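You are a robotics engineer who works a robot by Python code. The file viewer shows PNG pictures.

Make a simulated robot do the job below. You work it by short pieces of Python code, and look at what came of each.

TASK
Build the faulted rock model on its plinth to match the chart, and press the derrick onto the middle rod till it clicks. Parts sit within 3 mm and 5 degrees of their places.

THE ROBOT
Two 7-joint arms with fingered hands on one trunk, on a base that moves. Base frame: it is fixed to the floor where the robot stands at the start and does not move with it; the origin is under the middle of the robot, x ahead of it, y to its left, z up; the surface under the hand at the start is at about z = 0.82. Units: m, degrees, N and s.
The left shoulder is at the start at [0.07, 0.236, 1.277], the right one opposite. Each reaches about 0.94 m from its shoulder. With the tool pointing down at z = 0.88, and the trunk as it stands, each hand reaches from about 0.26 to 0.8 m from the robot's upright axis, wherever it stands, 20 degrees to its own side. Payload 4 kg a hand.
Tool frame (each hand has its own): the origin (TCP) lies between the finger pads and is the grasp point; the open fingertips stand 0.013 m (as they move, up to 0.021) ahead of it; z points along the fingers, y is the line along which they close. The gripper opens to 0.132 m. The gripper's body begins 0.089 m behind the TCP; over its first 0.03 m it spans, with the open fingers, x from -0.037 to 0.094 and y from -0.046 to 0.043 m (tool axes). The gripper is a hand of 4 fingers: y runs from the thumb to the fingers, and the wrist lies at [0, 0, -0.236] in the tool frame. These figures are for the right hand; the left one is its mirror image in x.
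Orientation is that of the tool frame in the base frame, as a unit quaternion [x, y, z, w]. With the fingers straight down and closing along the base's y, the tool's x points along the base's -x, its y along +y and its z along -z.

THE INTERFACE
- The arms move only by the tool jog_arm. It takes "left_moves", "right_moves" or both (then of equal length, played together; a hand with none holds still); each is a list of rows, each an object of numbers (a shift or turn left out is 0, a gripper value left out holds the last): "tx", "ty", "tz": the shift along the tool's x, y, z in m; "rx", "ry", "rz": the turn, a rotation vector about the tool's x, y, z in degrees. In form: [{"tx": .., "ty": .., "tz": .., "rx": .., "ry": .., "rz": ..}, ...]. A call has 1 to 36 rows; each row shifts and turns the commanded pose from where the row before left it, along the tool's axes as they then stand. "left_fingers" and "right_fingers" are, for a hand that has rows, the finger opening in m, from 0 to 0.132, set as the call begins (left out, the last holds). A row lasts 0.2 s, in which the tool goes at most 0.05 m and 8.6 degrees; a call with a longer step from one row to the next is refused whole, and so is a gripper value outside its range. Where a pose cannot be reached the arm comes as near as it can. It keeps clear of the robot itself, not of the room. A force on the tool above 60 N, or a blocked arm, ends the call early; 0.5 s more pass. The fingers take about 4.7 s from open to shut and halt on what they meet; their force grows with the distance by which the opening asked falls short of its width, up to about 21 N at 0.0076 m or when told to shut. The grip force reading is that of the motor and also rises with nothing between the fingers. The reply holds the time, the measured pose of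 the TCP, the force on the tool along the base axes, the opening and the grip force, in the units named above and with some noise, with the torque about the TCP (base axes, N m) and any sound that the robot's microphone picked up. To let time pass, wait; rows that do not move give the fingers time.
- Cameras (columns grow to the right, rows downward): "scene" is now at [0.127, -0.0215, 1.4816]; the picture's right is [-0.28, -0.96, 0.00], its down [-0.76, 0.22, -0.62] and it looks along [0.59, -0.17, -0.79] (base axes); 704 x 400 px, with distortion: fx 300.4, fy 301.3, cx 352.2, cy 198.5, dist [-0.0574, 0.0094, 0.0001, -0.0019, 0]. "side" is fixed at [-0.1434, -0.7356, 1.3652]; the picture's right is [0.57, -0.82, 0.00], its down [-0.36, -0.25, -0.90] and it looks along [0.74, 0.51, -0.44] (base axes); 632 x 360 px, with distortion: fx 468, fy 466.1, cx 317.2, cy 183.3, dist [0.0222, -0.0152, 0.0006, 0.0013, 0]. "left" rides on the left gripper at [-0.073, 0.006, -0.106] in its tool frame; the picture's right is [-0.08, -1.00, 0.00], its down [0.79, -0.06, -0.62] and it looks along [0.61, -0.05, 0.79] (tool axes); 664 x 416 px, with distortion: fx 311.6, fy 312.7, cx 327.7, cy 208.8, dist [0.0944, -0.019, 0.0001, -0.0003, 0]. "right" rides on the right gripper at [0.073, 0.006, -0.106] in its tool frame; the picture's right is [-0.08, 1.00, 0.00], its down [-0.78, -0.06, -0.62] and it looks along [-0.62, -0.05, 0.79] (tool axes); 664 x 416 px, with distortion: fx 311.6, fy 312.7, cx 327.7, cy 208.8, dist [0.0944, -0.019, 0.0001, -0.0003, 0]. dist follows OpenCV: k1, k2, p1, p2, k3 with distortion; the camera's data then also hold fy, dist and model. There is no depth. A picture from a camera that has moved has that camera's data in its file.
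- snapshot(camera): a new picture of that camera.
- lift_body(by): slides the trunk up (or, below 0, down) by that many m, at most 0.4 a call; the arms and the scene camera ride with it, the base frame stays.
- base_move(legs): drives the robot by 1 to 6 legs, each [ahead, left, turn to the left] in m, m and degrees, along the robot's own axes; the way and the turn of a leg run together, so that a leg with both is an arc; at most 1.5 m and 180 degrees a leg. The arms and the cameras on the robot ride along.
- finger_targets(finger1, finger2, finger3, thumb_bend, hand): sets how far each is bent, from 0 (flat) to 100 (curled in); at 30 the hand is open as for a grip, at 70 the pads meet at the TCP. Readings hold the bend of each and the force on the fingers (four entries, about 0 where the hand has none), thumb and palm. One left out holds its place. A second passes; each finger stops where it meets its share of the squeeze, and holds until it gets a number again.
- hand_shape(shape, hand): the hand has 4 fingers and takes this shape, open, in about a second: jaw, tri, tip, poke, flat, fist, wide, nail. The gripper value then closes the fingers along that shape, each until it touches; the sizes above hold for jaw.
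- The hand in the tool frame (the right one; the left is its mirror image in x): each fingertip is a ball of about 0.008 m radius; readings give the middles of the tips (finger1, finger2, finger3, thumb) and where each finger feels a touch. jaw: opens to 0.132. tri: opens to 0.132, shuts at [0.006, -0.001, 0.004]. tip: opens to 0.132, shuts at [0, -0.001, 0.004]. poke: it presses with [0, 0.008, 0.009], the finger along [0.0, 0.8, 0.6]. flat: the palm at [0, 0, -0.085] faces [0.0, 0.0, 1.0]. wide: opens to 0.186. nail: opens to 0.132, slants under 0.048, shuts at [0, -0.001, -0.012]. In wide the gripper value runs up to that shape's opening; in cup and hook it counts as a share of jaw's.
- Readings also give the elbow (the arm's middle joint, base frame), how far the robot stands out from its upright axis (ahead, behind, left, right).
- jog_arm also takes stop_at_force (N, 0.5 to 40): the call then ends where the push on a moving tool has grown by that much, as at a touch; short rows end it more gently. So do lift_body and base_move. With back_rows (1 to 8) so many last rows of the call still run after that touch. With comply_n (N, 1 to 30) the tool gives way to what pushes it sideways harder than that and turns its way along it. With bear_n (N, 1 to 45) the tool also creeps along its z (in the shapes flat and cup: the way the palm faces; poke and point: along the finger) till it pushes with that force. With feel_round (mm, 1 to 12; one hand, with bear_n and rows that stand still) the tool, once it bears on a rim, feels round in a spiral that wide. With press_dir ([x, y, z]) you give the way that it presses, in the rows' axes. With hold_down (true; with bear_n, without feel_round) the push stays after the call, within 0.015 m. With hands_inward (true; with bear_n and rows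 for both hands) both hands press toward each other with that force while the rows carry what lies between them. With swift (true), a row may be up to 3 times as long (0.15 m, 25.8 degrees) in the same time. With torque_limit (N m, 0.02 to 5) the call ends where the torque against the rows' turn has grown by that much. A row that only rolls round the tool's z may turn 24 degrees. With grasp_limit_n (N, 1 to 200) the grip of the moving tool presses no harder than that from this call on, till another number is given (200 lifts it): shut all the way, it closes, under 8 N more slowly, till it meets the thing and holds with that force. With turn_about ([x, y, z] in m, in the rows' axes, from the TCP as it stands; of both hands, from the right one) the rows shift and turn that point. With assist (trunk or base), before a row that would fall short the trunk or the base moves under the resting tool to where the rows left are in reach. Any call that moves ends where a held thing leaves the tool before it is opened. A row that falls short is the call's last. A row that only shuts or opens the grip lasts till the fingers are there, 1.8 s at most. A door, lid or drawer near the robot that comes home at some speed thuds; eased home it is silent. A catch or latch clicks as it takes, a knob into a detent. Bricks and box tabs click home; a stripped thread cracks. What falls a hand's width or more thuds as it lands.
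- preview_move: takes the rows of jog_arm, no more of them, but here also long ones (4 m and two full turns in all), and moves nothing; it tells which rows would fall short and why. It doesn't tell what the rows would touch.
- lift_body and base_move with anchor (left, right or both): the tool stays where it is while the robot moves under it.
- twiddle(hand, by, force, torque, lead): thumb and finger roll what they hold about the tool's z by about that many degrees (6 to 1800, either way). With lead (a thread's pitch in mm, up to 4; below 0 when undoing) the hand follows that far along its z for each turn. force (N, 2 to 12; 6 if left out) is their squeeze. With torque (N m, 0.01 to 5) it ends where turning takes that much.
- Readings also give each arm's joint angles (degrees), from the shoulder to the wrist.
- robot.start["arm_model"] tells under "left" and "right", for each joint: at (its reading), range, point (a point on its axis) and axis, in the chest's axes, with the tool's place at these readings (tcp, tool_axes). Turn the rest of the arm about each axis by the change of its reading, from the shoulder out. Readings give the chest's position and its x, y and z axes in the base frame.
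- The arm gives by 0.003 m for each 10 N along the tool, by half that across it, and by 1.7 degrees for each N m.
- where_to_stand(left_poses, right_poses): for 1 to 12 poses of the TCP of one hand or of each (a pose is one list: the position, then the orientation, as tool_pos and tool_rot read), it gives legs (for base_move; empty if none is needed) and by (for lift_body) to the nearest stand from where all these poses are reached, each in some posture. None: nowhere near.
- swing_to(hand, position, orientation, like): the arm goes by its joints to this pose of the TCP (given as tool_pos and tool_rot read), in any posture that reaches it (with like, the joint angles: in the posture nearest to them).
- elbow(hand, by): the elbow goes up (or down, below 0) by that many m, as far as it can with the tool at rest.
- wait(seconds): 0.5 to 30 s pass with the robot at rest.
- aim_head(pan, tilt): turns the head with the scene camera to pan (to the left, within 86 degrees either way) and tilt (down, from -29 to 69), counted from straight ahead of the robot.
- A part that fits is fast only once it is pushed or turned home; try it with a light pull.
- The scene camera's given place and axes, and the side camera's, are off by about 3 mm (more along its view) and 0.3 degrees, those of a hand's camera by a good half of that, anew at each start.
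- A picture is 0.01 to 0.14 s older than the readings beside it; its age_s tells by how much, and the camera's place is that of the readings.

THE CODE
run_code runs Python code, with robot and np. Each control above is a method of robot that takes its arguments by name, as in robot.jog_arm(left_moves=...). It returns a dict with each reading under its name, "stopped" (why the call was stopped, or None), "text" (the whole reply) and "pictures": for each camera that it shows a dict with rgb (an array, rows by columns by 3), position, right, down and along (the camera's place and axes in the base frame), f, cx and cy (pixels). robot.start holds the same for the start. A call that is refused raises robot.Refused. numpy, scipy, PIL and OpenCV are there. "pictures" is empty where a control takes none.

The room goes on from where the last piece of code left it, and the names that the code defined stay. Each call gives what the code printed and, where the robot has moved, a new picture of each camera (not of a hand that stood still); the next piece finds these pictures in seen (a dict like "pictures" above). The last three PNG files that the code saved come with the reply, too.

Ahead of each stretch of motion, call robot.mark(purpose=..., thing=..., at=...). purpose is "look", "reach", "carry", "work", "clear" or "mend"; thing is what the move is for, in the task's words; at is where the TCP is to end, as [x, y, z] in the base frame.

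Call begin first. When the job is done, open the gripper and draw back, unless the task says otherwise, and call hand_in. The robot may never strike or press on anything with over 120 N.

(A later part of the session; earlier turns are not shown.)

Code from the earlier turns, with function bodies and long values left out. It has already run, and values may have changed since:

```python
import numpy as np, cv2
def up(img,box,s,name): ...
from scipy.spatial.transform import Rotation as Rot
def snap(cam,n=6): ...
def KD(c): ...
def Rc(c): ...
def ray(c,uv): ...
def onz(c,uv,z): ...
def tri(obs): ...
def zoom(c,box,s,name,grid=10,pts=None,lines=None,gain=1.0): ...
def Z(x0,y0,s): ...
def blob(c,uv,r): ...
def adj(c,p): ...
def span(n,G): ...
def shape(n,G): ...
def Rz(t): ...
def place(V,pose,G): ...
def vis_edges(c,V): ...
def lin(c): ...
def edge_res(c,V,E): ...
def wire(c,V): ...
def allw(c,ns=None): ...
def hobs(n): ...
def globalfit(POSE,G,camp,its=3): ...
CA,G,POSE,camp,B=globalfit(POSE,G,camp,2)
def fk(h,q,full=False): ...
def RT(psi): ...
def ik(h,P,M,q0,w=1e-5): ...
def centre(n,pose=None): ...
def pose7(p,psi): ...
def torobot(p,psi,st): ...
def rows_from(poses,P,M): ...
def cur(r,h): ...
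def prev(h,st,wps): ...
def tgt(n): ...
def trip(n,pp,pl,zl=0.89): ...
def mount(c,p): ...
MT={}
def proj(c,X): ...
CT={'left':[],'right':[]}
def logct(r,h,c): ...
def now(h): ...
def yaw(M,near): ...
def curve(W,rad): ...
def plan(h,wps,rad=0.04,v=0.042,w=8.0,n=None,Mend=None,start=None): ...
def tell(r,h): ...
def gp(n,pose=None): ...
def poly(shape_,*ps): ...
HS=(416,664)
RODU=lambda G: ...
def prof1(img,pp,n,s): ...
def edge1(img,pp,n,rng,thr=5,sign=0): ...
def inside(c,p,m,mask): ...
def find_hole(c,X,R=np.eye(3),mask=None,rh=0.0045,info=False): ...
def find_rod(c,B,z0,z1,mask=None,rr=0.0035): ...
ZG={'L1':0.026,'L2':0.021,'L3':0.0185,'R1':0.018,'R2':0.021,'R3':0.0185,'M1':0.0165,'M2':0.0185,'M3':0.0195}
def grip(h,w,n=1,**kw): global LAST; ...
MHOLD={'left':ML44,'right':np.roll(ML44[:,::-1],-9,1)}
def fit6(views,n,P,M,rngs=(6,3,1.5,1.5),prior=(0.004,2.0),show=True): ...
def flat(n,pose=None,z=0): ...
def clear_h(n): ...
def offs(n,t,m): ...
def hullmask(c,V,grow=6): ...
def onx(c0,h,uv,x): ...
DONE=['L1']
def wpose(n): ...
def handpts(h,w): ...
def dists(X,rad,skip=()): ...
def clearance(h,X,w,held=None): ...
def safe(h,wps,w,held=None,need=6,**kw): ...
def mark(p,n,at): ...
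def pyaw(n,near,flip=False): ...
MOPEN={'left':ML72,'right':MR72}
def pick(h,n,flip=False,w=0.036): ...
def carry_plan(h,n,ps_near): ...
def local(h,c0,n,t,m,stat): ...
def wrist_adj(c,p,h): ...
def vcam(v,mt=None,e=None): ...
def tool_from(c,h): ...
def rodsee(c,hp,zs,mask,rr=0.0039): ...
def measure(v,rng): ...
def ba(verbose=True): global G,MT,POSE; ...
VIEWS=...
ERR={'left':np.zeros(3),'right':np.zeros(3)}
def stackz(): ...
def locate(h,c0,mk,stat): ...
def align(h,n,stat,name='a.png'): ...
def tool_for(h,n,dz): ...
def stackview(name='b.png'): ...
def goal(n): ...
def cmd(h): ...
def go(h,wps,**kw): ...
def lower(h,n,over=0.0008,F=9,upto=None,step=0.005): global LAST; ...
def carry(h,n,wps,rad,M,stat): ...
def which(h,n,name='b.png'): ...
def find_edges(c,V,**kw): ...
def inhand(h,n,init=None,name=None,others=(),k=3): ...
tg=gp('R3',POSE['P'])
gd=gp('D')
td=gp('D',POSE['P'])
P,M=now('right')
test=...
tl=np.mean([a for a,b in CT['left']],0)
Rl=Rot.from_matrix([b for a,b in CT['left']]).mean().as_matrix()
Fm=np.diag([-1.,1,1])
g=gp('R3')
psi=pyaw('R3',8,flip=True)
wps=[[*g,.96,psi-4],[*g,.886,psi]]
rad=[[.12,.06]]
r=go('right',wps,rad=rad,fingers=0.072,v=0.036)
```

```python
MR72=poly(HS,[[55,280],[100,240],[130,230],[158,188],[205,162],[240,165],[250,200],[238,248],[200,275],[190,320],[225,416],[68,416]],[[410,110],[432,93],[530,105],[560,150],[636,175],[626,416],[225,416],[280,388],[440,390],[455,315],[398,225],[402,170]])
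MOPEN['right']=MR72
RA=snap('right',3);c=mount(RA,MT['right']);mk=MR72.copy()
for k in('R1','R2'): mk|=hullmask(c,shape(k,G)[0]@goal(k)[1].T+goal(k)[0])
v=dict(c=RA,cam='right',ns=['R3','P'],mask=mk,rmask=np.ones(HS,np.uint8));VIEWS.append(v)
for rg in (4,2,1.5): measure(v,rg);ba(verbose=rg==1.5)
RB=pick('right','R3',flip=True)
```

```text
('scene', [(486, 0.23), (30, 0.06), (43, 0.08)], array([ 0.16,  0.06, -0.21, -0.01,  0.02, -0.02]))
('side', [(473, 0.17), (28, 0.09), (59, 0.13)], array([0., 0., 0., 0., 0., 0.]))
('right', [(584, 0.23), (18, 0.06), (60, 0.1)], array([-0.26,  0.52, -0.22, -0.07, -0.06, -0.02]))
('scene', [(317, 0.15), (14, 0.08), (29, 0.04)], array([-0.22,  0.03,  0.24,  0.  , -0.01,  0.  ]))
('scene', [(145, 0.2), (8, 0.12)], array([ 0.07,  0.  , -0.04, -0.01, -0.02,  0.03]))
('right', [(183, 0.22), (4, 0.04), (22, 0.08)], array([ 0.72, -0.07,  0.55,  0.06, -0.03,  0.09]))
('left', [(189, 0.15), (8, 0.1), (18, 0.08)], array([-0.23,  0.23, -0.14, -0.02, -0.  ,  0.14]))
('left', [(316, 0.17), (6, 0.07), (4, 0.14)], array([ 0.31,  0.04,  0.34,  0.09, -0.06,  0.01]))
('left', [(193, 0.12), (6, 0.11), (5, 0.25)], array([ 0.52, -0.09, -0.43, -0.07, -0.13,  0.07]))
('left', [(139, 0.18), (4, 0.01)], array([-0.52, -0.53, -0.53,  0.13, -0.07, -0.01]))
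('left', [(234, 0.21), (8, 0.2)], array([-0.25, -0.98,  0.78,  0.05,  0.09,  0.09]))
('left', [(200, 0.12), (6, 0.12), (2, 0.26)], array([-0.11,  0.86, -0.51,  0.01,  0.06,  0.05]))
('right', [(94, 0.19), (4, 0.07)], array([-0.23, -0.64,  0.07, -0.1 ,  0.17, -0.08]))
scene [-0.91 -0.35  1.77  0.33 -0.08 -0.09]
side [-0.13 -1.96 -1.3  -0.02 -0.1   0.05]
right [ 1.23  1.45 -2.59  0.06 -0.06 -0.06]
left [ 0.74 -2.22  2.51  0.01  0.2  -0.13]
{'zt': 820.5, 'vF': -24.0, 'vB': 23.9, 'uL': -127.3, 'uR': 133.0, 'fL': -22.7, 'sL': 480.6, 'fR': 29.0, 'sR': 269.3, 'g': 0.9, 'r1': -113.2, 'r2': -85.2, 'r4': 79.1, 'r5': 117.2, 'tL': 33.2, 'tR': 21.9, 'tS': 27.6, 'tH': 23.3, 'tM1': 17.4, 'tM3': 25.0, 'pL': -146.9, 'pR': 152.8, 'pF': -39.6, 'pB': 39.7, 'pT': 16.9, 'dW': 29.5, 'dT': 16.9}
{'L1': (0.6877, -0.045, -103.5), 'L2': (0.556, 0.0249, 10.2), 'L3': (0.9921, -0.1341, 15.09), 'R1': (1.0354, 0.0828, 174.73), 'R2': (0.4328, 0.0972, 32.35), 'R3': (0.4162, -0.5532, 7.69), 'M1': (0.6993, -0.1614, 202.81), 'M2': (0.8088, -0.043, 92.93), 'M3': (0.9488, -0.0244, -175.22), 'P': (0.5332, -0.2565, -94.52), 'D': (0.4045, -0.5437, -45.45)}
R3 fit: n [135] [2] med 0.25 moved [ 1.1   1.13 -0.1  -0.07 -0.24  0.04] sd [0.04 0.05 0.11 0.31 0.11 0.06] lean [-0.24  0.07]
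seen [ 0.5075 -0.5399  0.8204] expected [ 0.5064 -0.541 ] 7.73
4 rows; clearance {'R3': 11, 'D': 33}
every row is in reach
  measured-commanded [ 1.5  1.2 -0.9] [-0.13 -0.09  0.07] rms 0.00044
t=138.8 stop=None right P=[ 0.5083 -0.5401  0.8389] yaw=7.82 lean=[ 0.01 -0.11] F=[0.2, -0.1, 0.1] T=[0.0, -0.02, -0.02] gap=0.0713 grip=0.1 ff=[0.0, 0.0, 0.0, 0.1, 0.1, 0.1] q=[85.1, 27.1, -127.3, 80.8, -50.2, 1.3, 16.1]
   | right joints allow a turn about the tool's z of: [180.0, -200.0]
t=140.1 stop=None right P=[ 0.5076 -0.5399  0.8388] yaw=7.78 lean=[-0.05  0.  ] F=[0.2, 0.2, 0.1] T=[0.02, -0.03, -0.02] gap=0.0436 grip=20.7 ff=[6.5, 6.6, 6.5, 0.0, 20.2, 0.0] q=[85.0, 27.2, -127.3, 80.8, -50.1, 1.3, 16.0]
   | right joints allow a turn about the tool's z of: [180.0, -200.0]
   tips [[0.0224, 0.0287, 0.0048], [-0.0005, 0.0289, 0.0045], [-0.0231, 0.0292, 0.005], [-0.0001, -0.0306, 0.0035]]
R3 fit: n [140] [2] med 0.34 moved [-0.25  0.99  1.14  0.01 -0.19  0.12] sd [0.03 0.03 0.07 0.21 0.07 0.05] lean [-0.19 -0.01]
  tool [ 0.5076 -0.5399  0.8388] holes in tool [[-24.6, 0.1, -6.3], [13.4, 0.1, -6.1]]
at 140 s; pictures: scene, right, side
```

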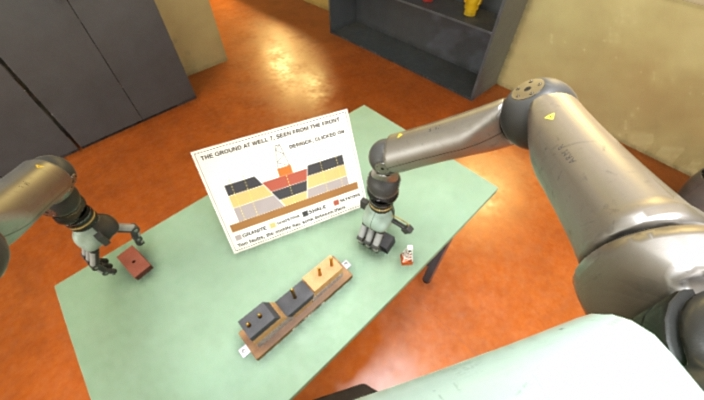

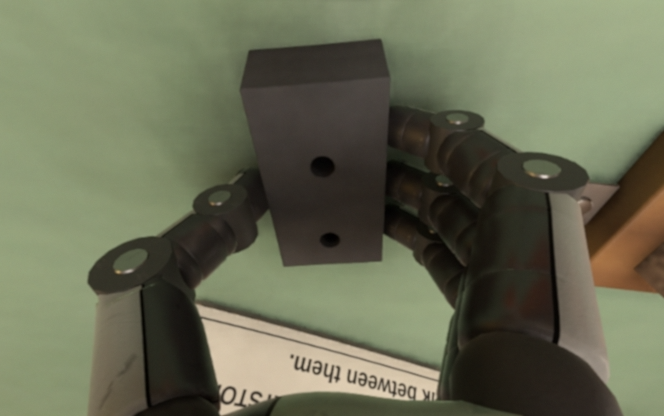

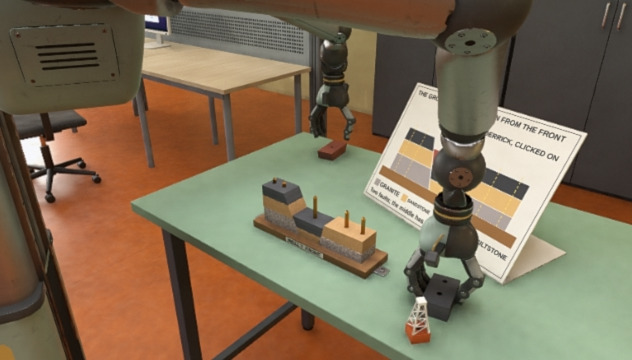

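```python
MHOLD['right']=poly(HS,[[82,275],[120,232],[160,226],[190,186],[246,162],[260,225],[255,252],[205,285],[228,416],[82,416]],[[398,98],[485,103],[520,145],[595,165],[592,250],[625,416],[228,416],[280,388],[432,390],[445,310],[392,245]])
ERR['right']=np.array([0,0,-.0008])
P,M,ps=carry_plan('right','R3',-95);P0,M0=now('right');print(P,ps,np.degrees(M[:2,2]))
wps=[[*P0[:2],.975,-8],[*P[:2],P[2]+.032,ps],[*P,ps]];rad=[[.09,.07],[.04,.02]]
safe('right',wps,.044,held='R3',rad=rad,v=.036)
d=carry('right','R3',wps,rad,M,['P','D','M2'])
```

```text
[ 0.5258291  -0.34873033  0.9528119 ] -94.56081523575385 [0.04021381 0.24283747]
16 rows; clearance {'rod4': 11, 'rod5': 11, 'D': 33}
every row is in reach
  measured-commanded [ 1.2  0.6 -0.1] [-0.01  0.04  0.06] rms 0.00037
t=144.4 stop=None right P=[ 0.5256 -0.3489  0.9531] yaw=-94.54 lean=[0.2  0.19] F=[0.6, 0.6, -2.9] T=[0.0, -0.01, -0.04] gap=0.0436 grip=20.3 ff=[6.6, 6.6, 6.4, 0.1, 19.5, 0.0] q=[89.4, 16.5, -109.9, 101.6, -70.1, -4.8, 147.1]
   | right joints allow a turn about the tool's z of: [30.0, -330.0]
R3 fit: n [140] [2] med 0.29 moved [ 0.02 -0.01 -0.21 -0.1  -0.   -0.02] sd [0.04 0.03 0.07 0.07 0.22 0.05] lean [-0.16  0.15]
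  tool [ 0.5256 -0.3489  0.9531] holes in tool [[-24.6, 0.1, -6.1], [13.5, 0.1, -5.9]]
  used ([33, 25, 0], 0, [0, 0, 0, 0, 0], 0.3) pose error [ 0.54 -0.61 -1.94] +- [0.23 0.5  0.25]
  under-holes off (u,v,z mm) [[0.78, 0.37, 46.04], [0.78, 0.44, 45.85]] rot [ 0.28 -0.28 -0.11] tips at 37.0
at 144 s; pictures: scene, right, side, a.png
```

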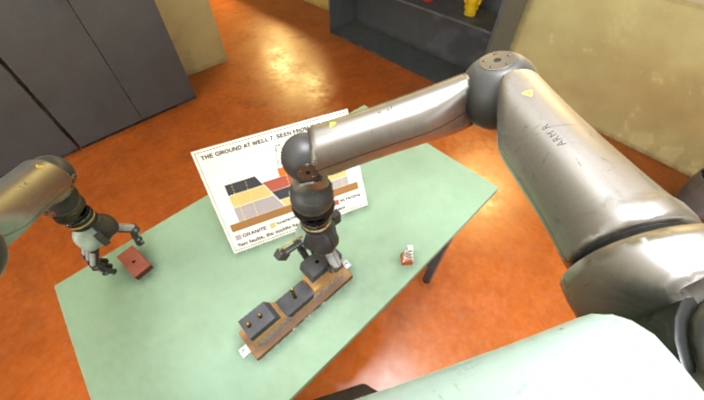

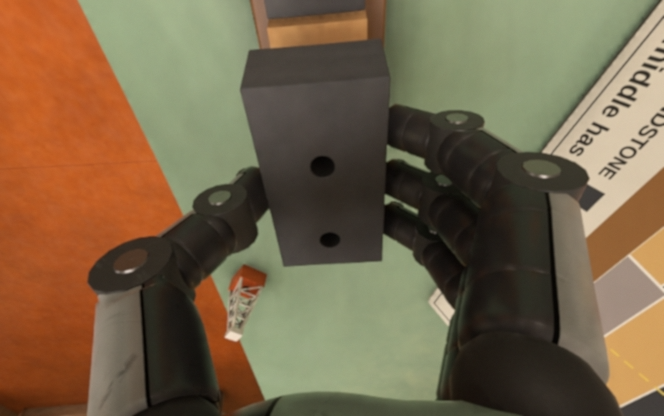

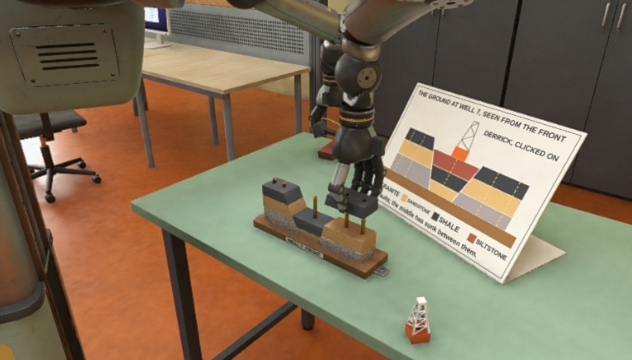

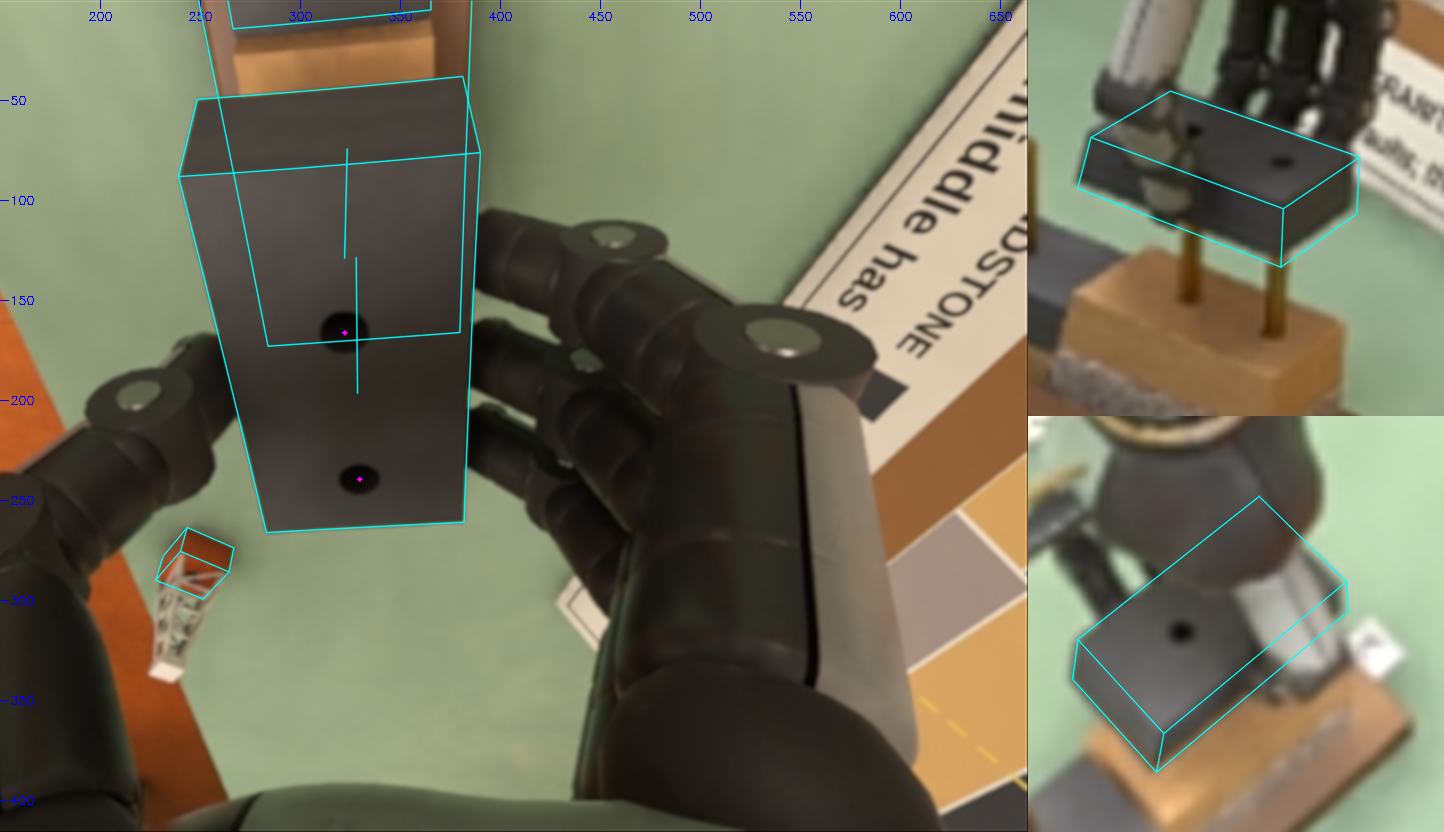

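```python
ERR['right'][2]=-0.0013
r=lower('right','R3',over=0.0008)
d=align('right','R3',['P','D'])
```

```text
measured-commanded [-0.7 -0.5  0.2] [-0.04 -0.12  0.02] rms 0.00038
seat [ 0.5253 -0.3481  0.9065] 13 rows; side step [-0.5  0.6]
t=147.3 stop=None right P=[ 0.5249 -0.3481  0.9059] yaw=-94.49 lean=[0.11 0.26] F=[-2.2, -1.6, -0.5] T=[-0.02, -0.01, 0.0] gap=0.0436 grip=20.1 ff=[6.4, 6.7, 6.7, 0.0, 20.2, 0.0] q=[84.4, 15.3, -112.3, 97.0, -66.7, -8.3, 143.7]
   | right joints allow a turn about the tool's z of: [30.0, -330.0]
R3 fit: n [142] [2] med 0.31 moved [-0.09 -0.09  0.07 -0.11  0.01  0.04] sd [0.03 0.03 0.07 0.07 0.19 0.05] lean [-0.06  0.19]
  tool [ 0.5249 -0.3481  0.9059] holes in tool [[-24.6, 0.1, -6.3], [13.4, 0.0, -6.0]]
  used ([0, 26], 0, [0, 0, 0, 0, 0], 0.36) pose error [ 0.85 -0.32  0.16] +- [0.63 0.67 0.7 ]
  under-holes off (u,v,z mm) [[-0.15, -0.09, 1.03], [-0.15, -0.2, 0.86]] rot [ 0.2  -0.24  0.16] tips at 37.0
at 147 s; pictures: scene, right, side, a.png
```

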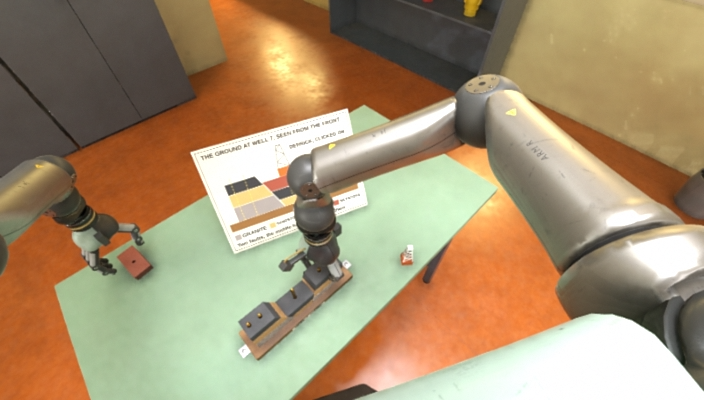

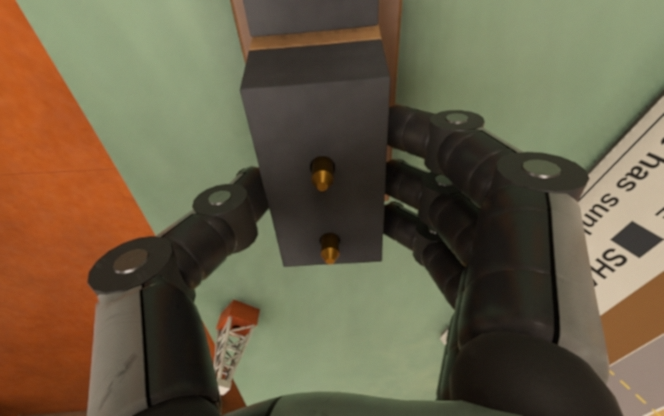

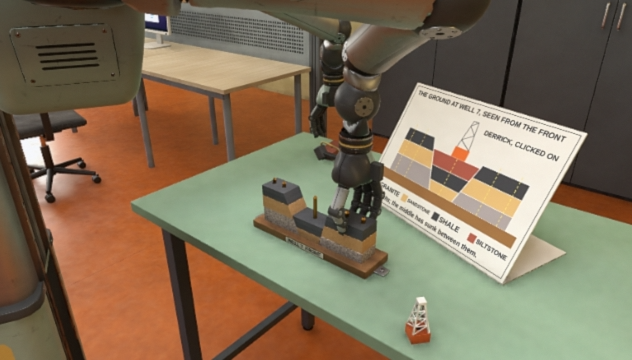

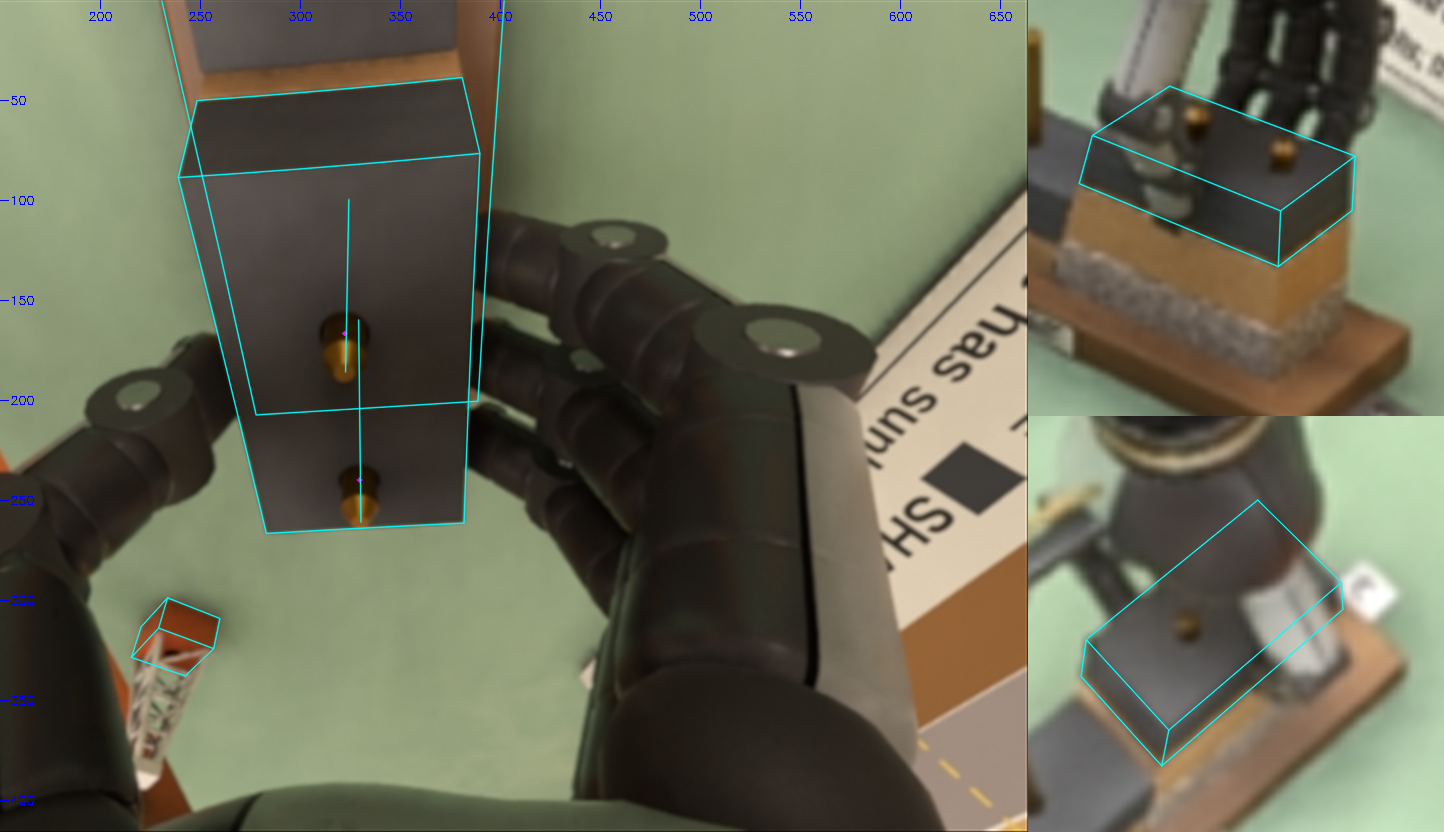

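```python
DONE.append('R3');ZG['D']=0.0155
P,M=now('right');g=gp('D');psi=pyaw('D',-45,flip=True)
wps=[[P[0],P[1],.975,-94],[*g,.955,psi-1],[*g,.888,psi]];rad=[[.035,.035],[.045,.04]]
safe('right',wps,.058,need=3,rad=rad)
mark('clear','R3',P);r=robot.hand_shape(shape='tip',hand='right');LAST=r;tell(r,'right');print(r['right_fingertips'])
mark('reach','D',[*g,G['zt']+ZG['D']]);r=go('right',wps,rad=rad,fingers=0.056,v=0.036);print(r['right_fingertips'])
stackview('a.png')
```

```text
11 rows; clearance {'R3': 4, 'D': 14, 'R2': 21, 'rod5': 24, 'rod4': 25, 'M2': 40}
every row is in reach
t=148.2 stop=None right P=[ 0.5248 -0.3478  0.9052] yaw=-94.59 lean=[0.07 0.35] F=[0.4, 0.5, -0.7] T=[0.02, 0.0, 0.0] gap=0.1309 grip=0.1 ff=[0.0, 0.0, 0.0, 0.1, 0.1, 0.1] q=[84.3, 15.3, -112.3, 96.9, -66.6, -8.4, 143.6]
[[0.0232, 0.1003, -0.0099], [0.0007, 0.0732, 0.0067], [-0.0231, 0.0997, -0.01], [0.0001, -0.0717, 0.0051]]
  measured-commanded [-0.7  0.2 -0.6] [-0.02 -0.1  -0.06] rms 0.0004
t=151.6 stop=None right P=[ 0.4046 -0.5445  0.8885] yaw=-45.49 lean=[-0.06 -0.13] F=[-0.2, -0.2, 0.5] T=[0.0, -0.01, 0.0] gap=0.0559 grip=0.0 ff=[0.1, 0.0, 0.0, 0.0, 0.0, 0.0] q=[88.7, 46.9, -122.3, 105.0, -57.7, -9.3, 69.4]
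   | right joints allow a turn about the tool's z of: [110.0, -250.0]
[[0.0226, 0.1029, -0.0115], [-0.0006, 0.0341, 0.0048], [-0.0228, 0.103, -0.0125], [-0.0001, -0.0379, 0.0045]]
at 152 s; pictures: scene, right, side, a.png
```

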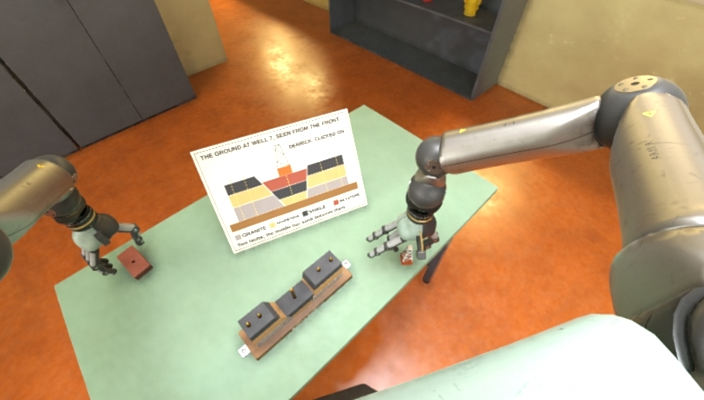

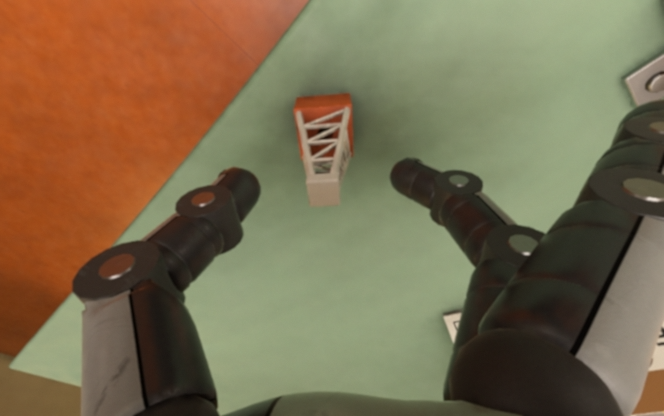

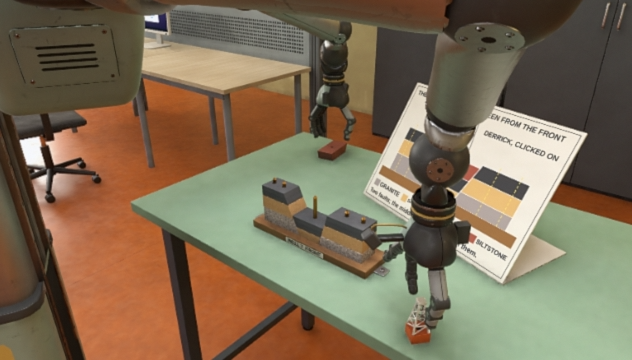

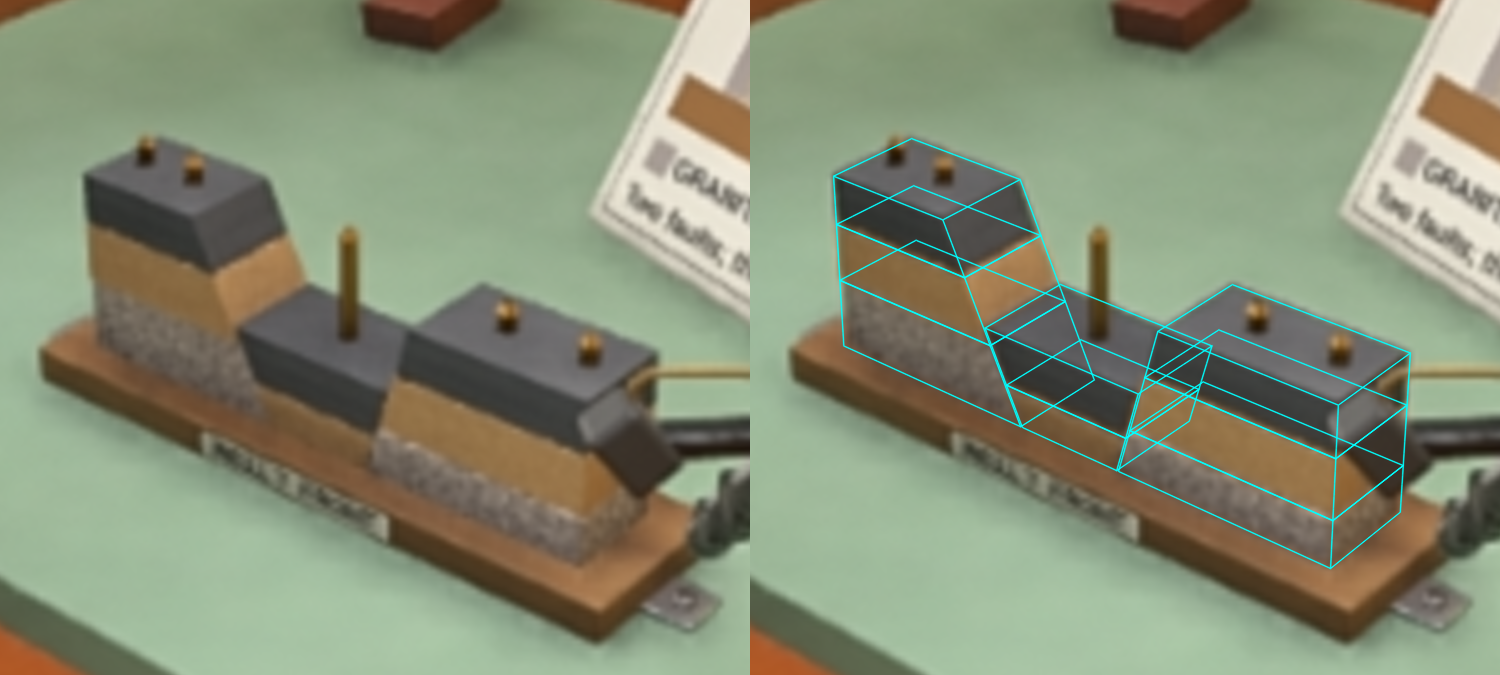

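```python
LN=pick('left','M3');assert LAST['left_finger_force']>15 and min(LAST['left_finger forces'][:3])>3
ERR['left']=np.array([0.001,-.001,-.0012])
P,M,ps=carry_plan('left','M3',85);P0,M0=now('left');print(P,ps,np.degrees(M[:2,2]))
wps=[[*P0[:2],.915,7],[.72,-.15,.985,52],[*P[:2],P[2]+.032,ps],[*P,ps]];rad=[[.04,.05],[.07,.07],[.04,.02]]
safe('left',wps,.044,held='M3',rad=rad,v=.036)
d=carry('left','M3',wps,rad,M,['P','R3','L2'])
```

```text
M3 fit: n [115] [1] med 0.23 moved [-0.79  0.72 -0.57  0.1   0.43  0.02] sd [0.08 0.07 0.15 0.38 0.14 0.06] lean [ 0.43 -0.1 ]
seen [ 0.9499 -0.0235  0.8199] expected [ 0.9508 -0.0242] 4.81
4 rows; clearance {'M3': 11}
every row is in reach
  measured-commanded [ 3.5  1.4 -1.1] [0.02 0.05 0.08] rms 0.00033
t=153.0 stop=None left P=[ 0.9538 -0.0228  0.8386] yaw=4.78 lean=[-0.08 -0.01] F=[0.4, 0.8, -0.2] T=[0.0, 0.02, -0.01] gap=0.0707 grip=0.2 ff=[0.0, 0.1, 0.0, 0.0, 0.1, 0.0] q=[71.8, 20.2, -142.7, 15.7, -43.9, 45.3, -118.9]
   | left joints allow a turn about the tool's z of: [60.0, -290.0]
t=154.4 stop=None left P=[ 0.954  -0.0229  0.8389] yaw=4.81 lean=[-0.03  0.01] F=[-0.5, -1.1, -0.4] T=[0.04, 0.02, 0.02] gap=0.0434 grip=20.6 ff=[6.4, 6.2, 6.3, 0.0, 19.4, 0.0] q=[71.9, 20.2, -142.6, 15.7, -44.0, 45.2, -119.0]
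   | left joints allow a turn about the tool's z of: [60.0, -290.0]
   tips [[-0.0232, 0.0298, 0.0052], [-0.0003, 0.0306, 0.0049], [0.0233, 0.0301, 0.0051], [0.0004, -0.0295, 0.003]]
M3 fit: n [123] [1] med 0.23 moved [-0.16  1.24 -0.04  0.04  0.26 -0.02] sd [0.05 0.04 0.07 0.23 0.07 0.04] lean [ 0.26 -0.04]
  tool [ 0.954  -0.0229  0.8389] holes in tool [[5.3, 0.2, -6.6]]
[ 0.53281798 -0.25014286  0.95902886] 85.51916722916083 [0.065902   0.22011193]
18 rows; clearance {'rod3': 11, 'L3': 20, 'R3': 30, 'rod2': 39}
every row is in reach
  measured-commanded [ 3.7  1.4 -1.3] [0.02 0.03 0.01] rms 0.0004
t=158.3 stop=None left P=[ 0.535  -0.2497  0.9585] yaw=85.55 lean=[-0.2   0.22] F=[-0.7, -1.0, -2.9] T=[-0.02, 0.0, 0.02] gap=0.0433 grip=20.1 ff=[6.4, 6.4, 6.4, 0.1, 19.2, 0.1] q=[91.0, 16.9, -111.3, 110.6, -70.1, -6.3, 29.8]
   | left joints allow a turn about the tool's z of: [210.0, -140.0]
M3 fit: n [122] [1] med 0.31 moved [-0.05  0.02 -0.17 -0.06  0.17 -0.01] sd [0.04 0.05 0.08 0.08 0.23 0.04] lean [0.43 0.06]
  tool [ 0.535  -0.2497  0.9585] holes in tool [[5.3, 0.2, -6.4]]
  used ([22, 18, 25], 0, [0, 0, 0, 0, 0], 0.28) pose error [ 0.31 -1.52 -0.73] +- [0.21 0.2  0.28]
  under-holes off (u,v,z mm) [[-0.04, 1.33, 60.08]] rot [-0.33 -0.23 -0.03] tips at 50.3
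at 158 s; pictures: scene, left, side, a.png
```

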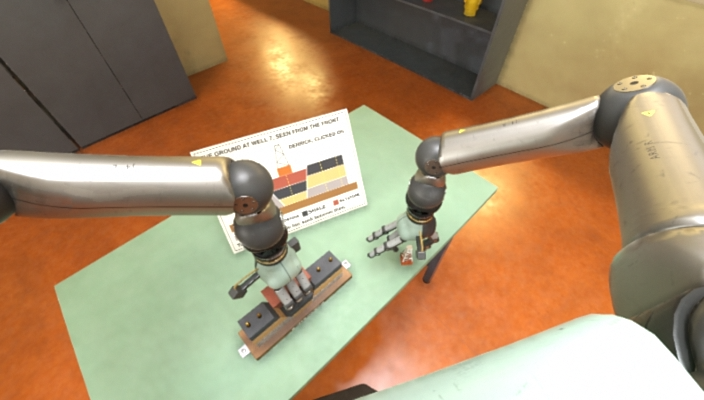

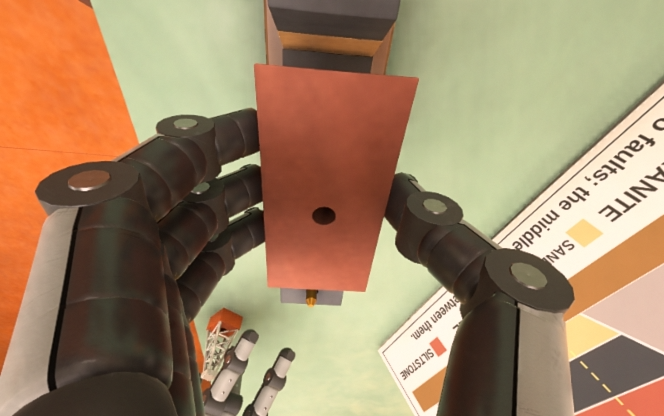

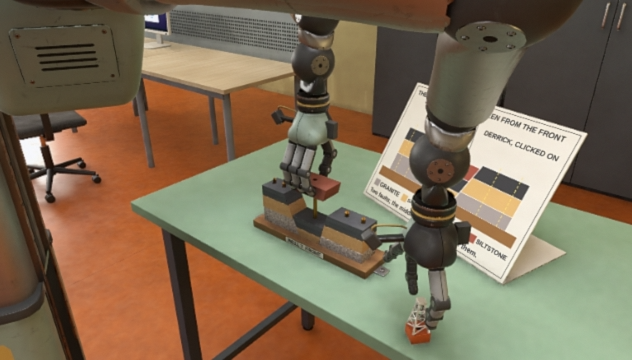

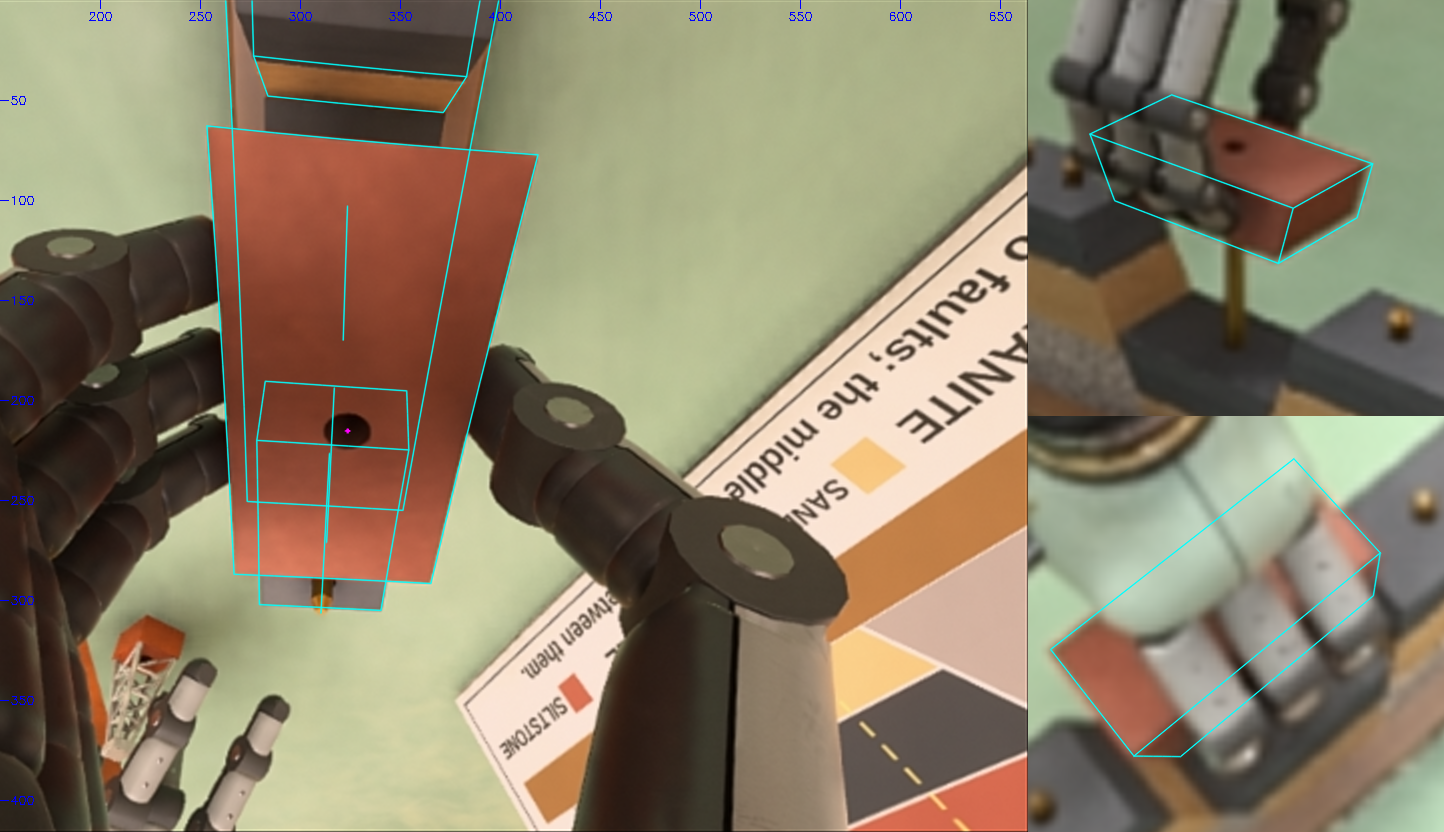

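```python
r=lower('left','M3',over=0.0008)
d=align('left','M3',['P','R3','L3'])
```

```text
measured-commanded [ 2.   0.4 -0.2] [-0.06  0.29 -0.01] rms 0.00039
seat [ 0.5335 -0.2497  0.8984] 15 rows; side step [-0.9  0.2]
t=161.6 stop=None left P=[ 0.5329 -0.2494  0.8996] yaw=85.61 lean=[0.29 0.11] F=[1.5, -0.6, 1.1] T=[0.01, 0.05, 0.0] gap=0.0433 grip=20.7 ff=[6.5, 6.6, 6.6, 0.0, 21.1, 0.0] q=[84.5, 15.2, -115.1, 104.8, -65.7, -12.2, 25.7]
   | left joints allow a turn about the tool's z of: [210.0, -150.0]
M3 fit: n [116] [1] med 0.27 moved [ 0.08 -0.22  0.41 -0.17  0.31 -0.01] sd [0.04 0.06 0.08 0.09 0.22 0.05] lean [0.25 0.34]
  tool [ 0.5329 -0.2494  0.8996] holes in tool [[5.5, 0.0, -6.8]]
  used ([0, 86, 88], 0, [0, 0, 0, 0, 0], 0.11) pose error [ 0.53 -0.88 -0.9 ] +- [0.11 0.14 0.2 ]
  under-holes off (u,v,z mm) [[-0.56, -0.43, 1.45]] rot [-0.14 -0.33 -0.12] tips at 50.3
at 162 s; pictures: scene, left, side, a.png
```

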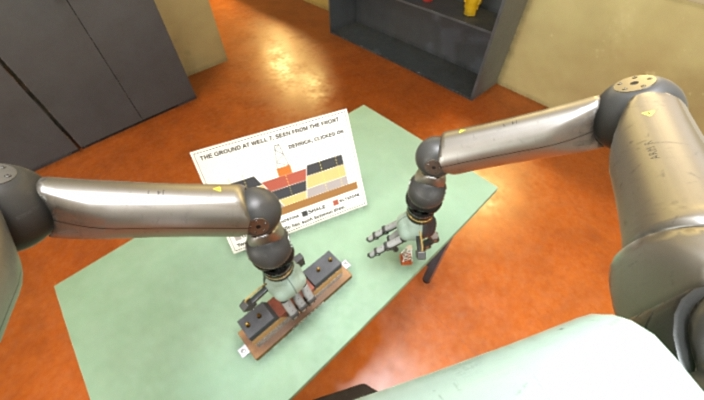

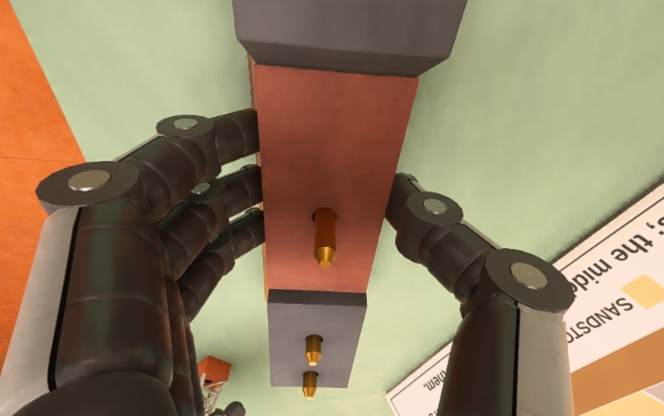

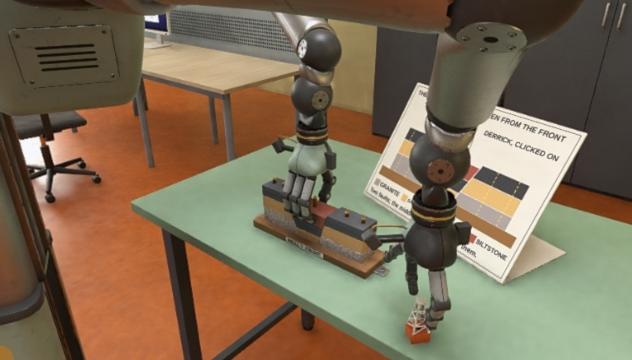

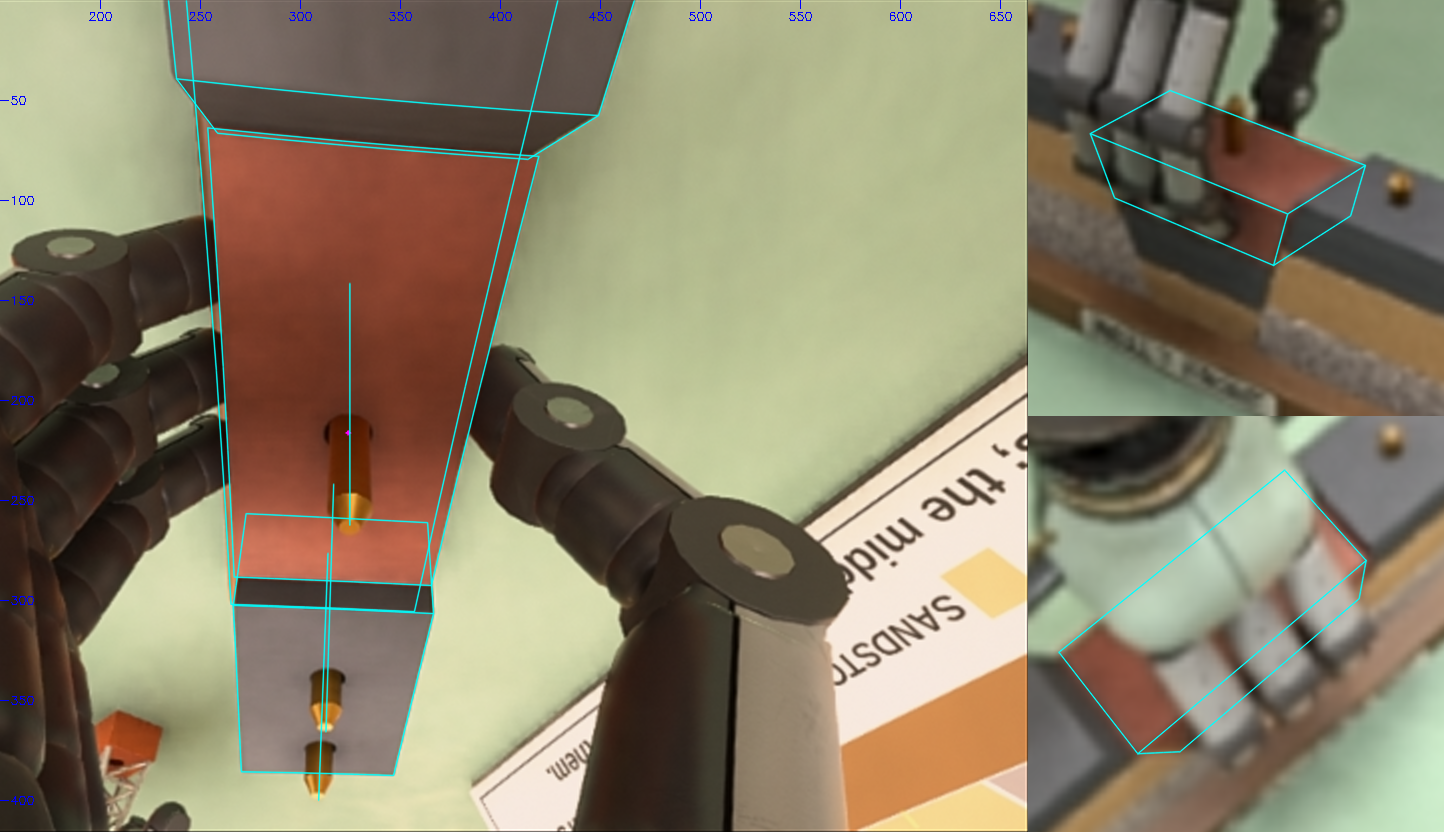

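```python
DONE.append('M3')
P,M=now('left');park=[.74,-.10,1.01]
wps=[[P[0],P[1],.99,85],[*park,37]];rad=[[.04,.06]]
safe('left',wps,.072,need=3,rad=rad)
mark('clear','M3',park);grip('left',0.072);r=go('left',wps,rad=rad)
stackview('a.png')
RD=snap('right',4);c=mount(RD,MT['right']);t,m=flat('D');V=shape('D',G)[0]
top=np.array([[-1,-1,0],[1,-1,0],[1,1,0],[-1,1,0],[-1,-1,0]])*.006+[0,0,.073]
zoom(c,(270,80,380,220),7,'b.png',lines=wire(c,V@m.T+t)+[proj(c,top@m.T+t)])
```

```text
10 rows; clearance {'M3': 12, 'L2': 17, 'L3': 23, 'R3': 26, 'R2': 27, 'M2': 27, 'rod3': 32, 'L1': 35}
every row is in reach
t=163.9 stop=None left P=[ 0.5335 -0.2492  0.9   ] yaw=85.58 lean=[0.35 0.18] F=[0.2, -1.7, -0.5] T=[-0.02, 0.01, 0.01] gap=0.0702 grip=0.1 ff=[0.0, 0.0, 0.0, 0.1, 0.0, 0.1] q=[84.6, 15.1, -115.0, 104.8, -65.8, -12.0, 25.6]
   | left joints allow a turn about the tool's z of: [210.0, -150.0]
   tips [[-0.0226, 0.0441, 0.0054], [-0.0012, 0.0428, 0.0054], [0.0227, 0.0427, 0.005], [-0.0003, -0.0454, 0.0028]]
  measured-commanded [1.3 0.9 2.3] [-0.15  0.07  0.07] rms 0.00046
t=166.4 stop=None left P=[ 0.741  -0.0981  1.0092] yaw=36.80 lean=[-0.38 -0.05] F=[0.3, -0.7, -0.1] T=[0.03, -0.04, 0.02] gap=0.0703 grip=0.0 ff=[0.0, 0.0, 0.0, 0.0, 0.0, 0.0] q=[104.5, 47.0, -121.0, 104.2, -67.8, 4.9, -56.0]
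   | left joints allow a turn about the tool's z of: [120.0, -230.0]
at 166 s; pictures: scene, left, side, a.png, b.png
```

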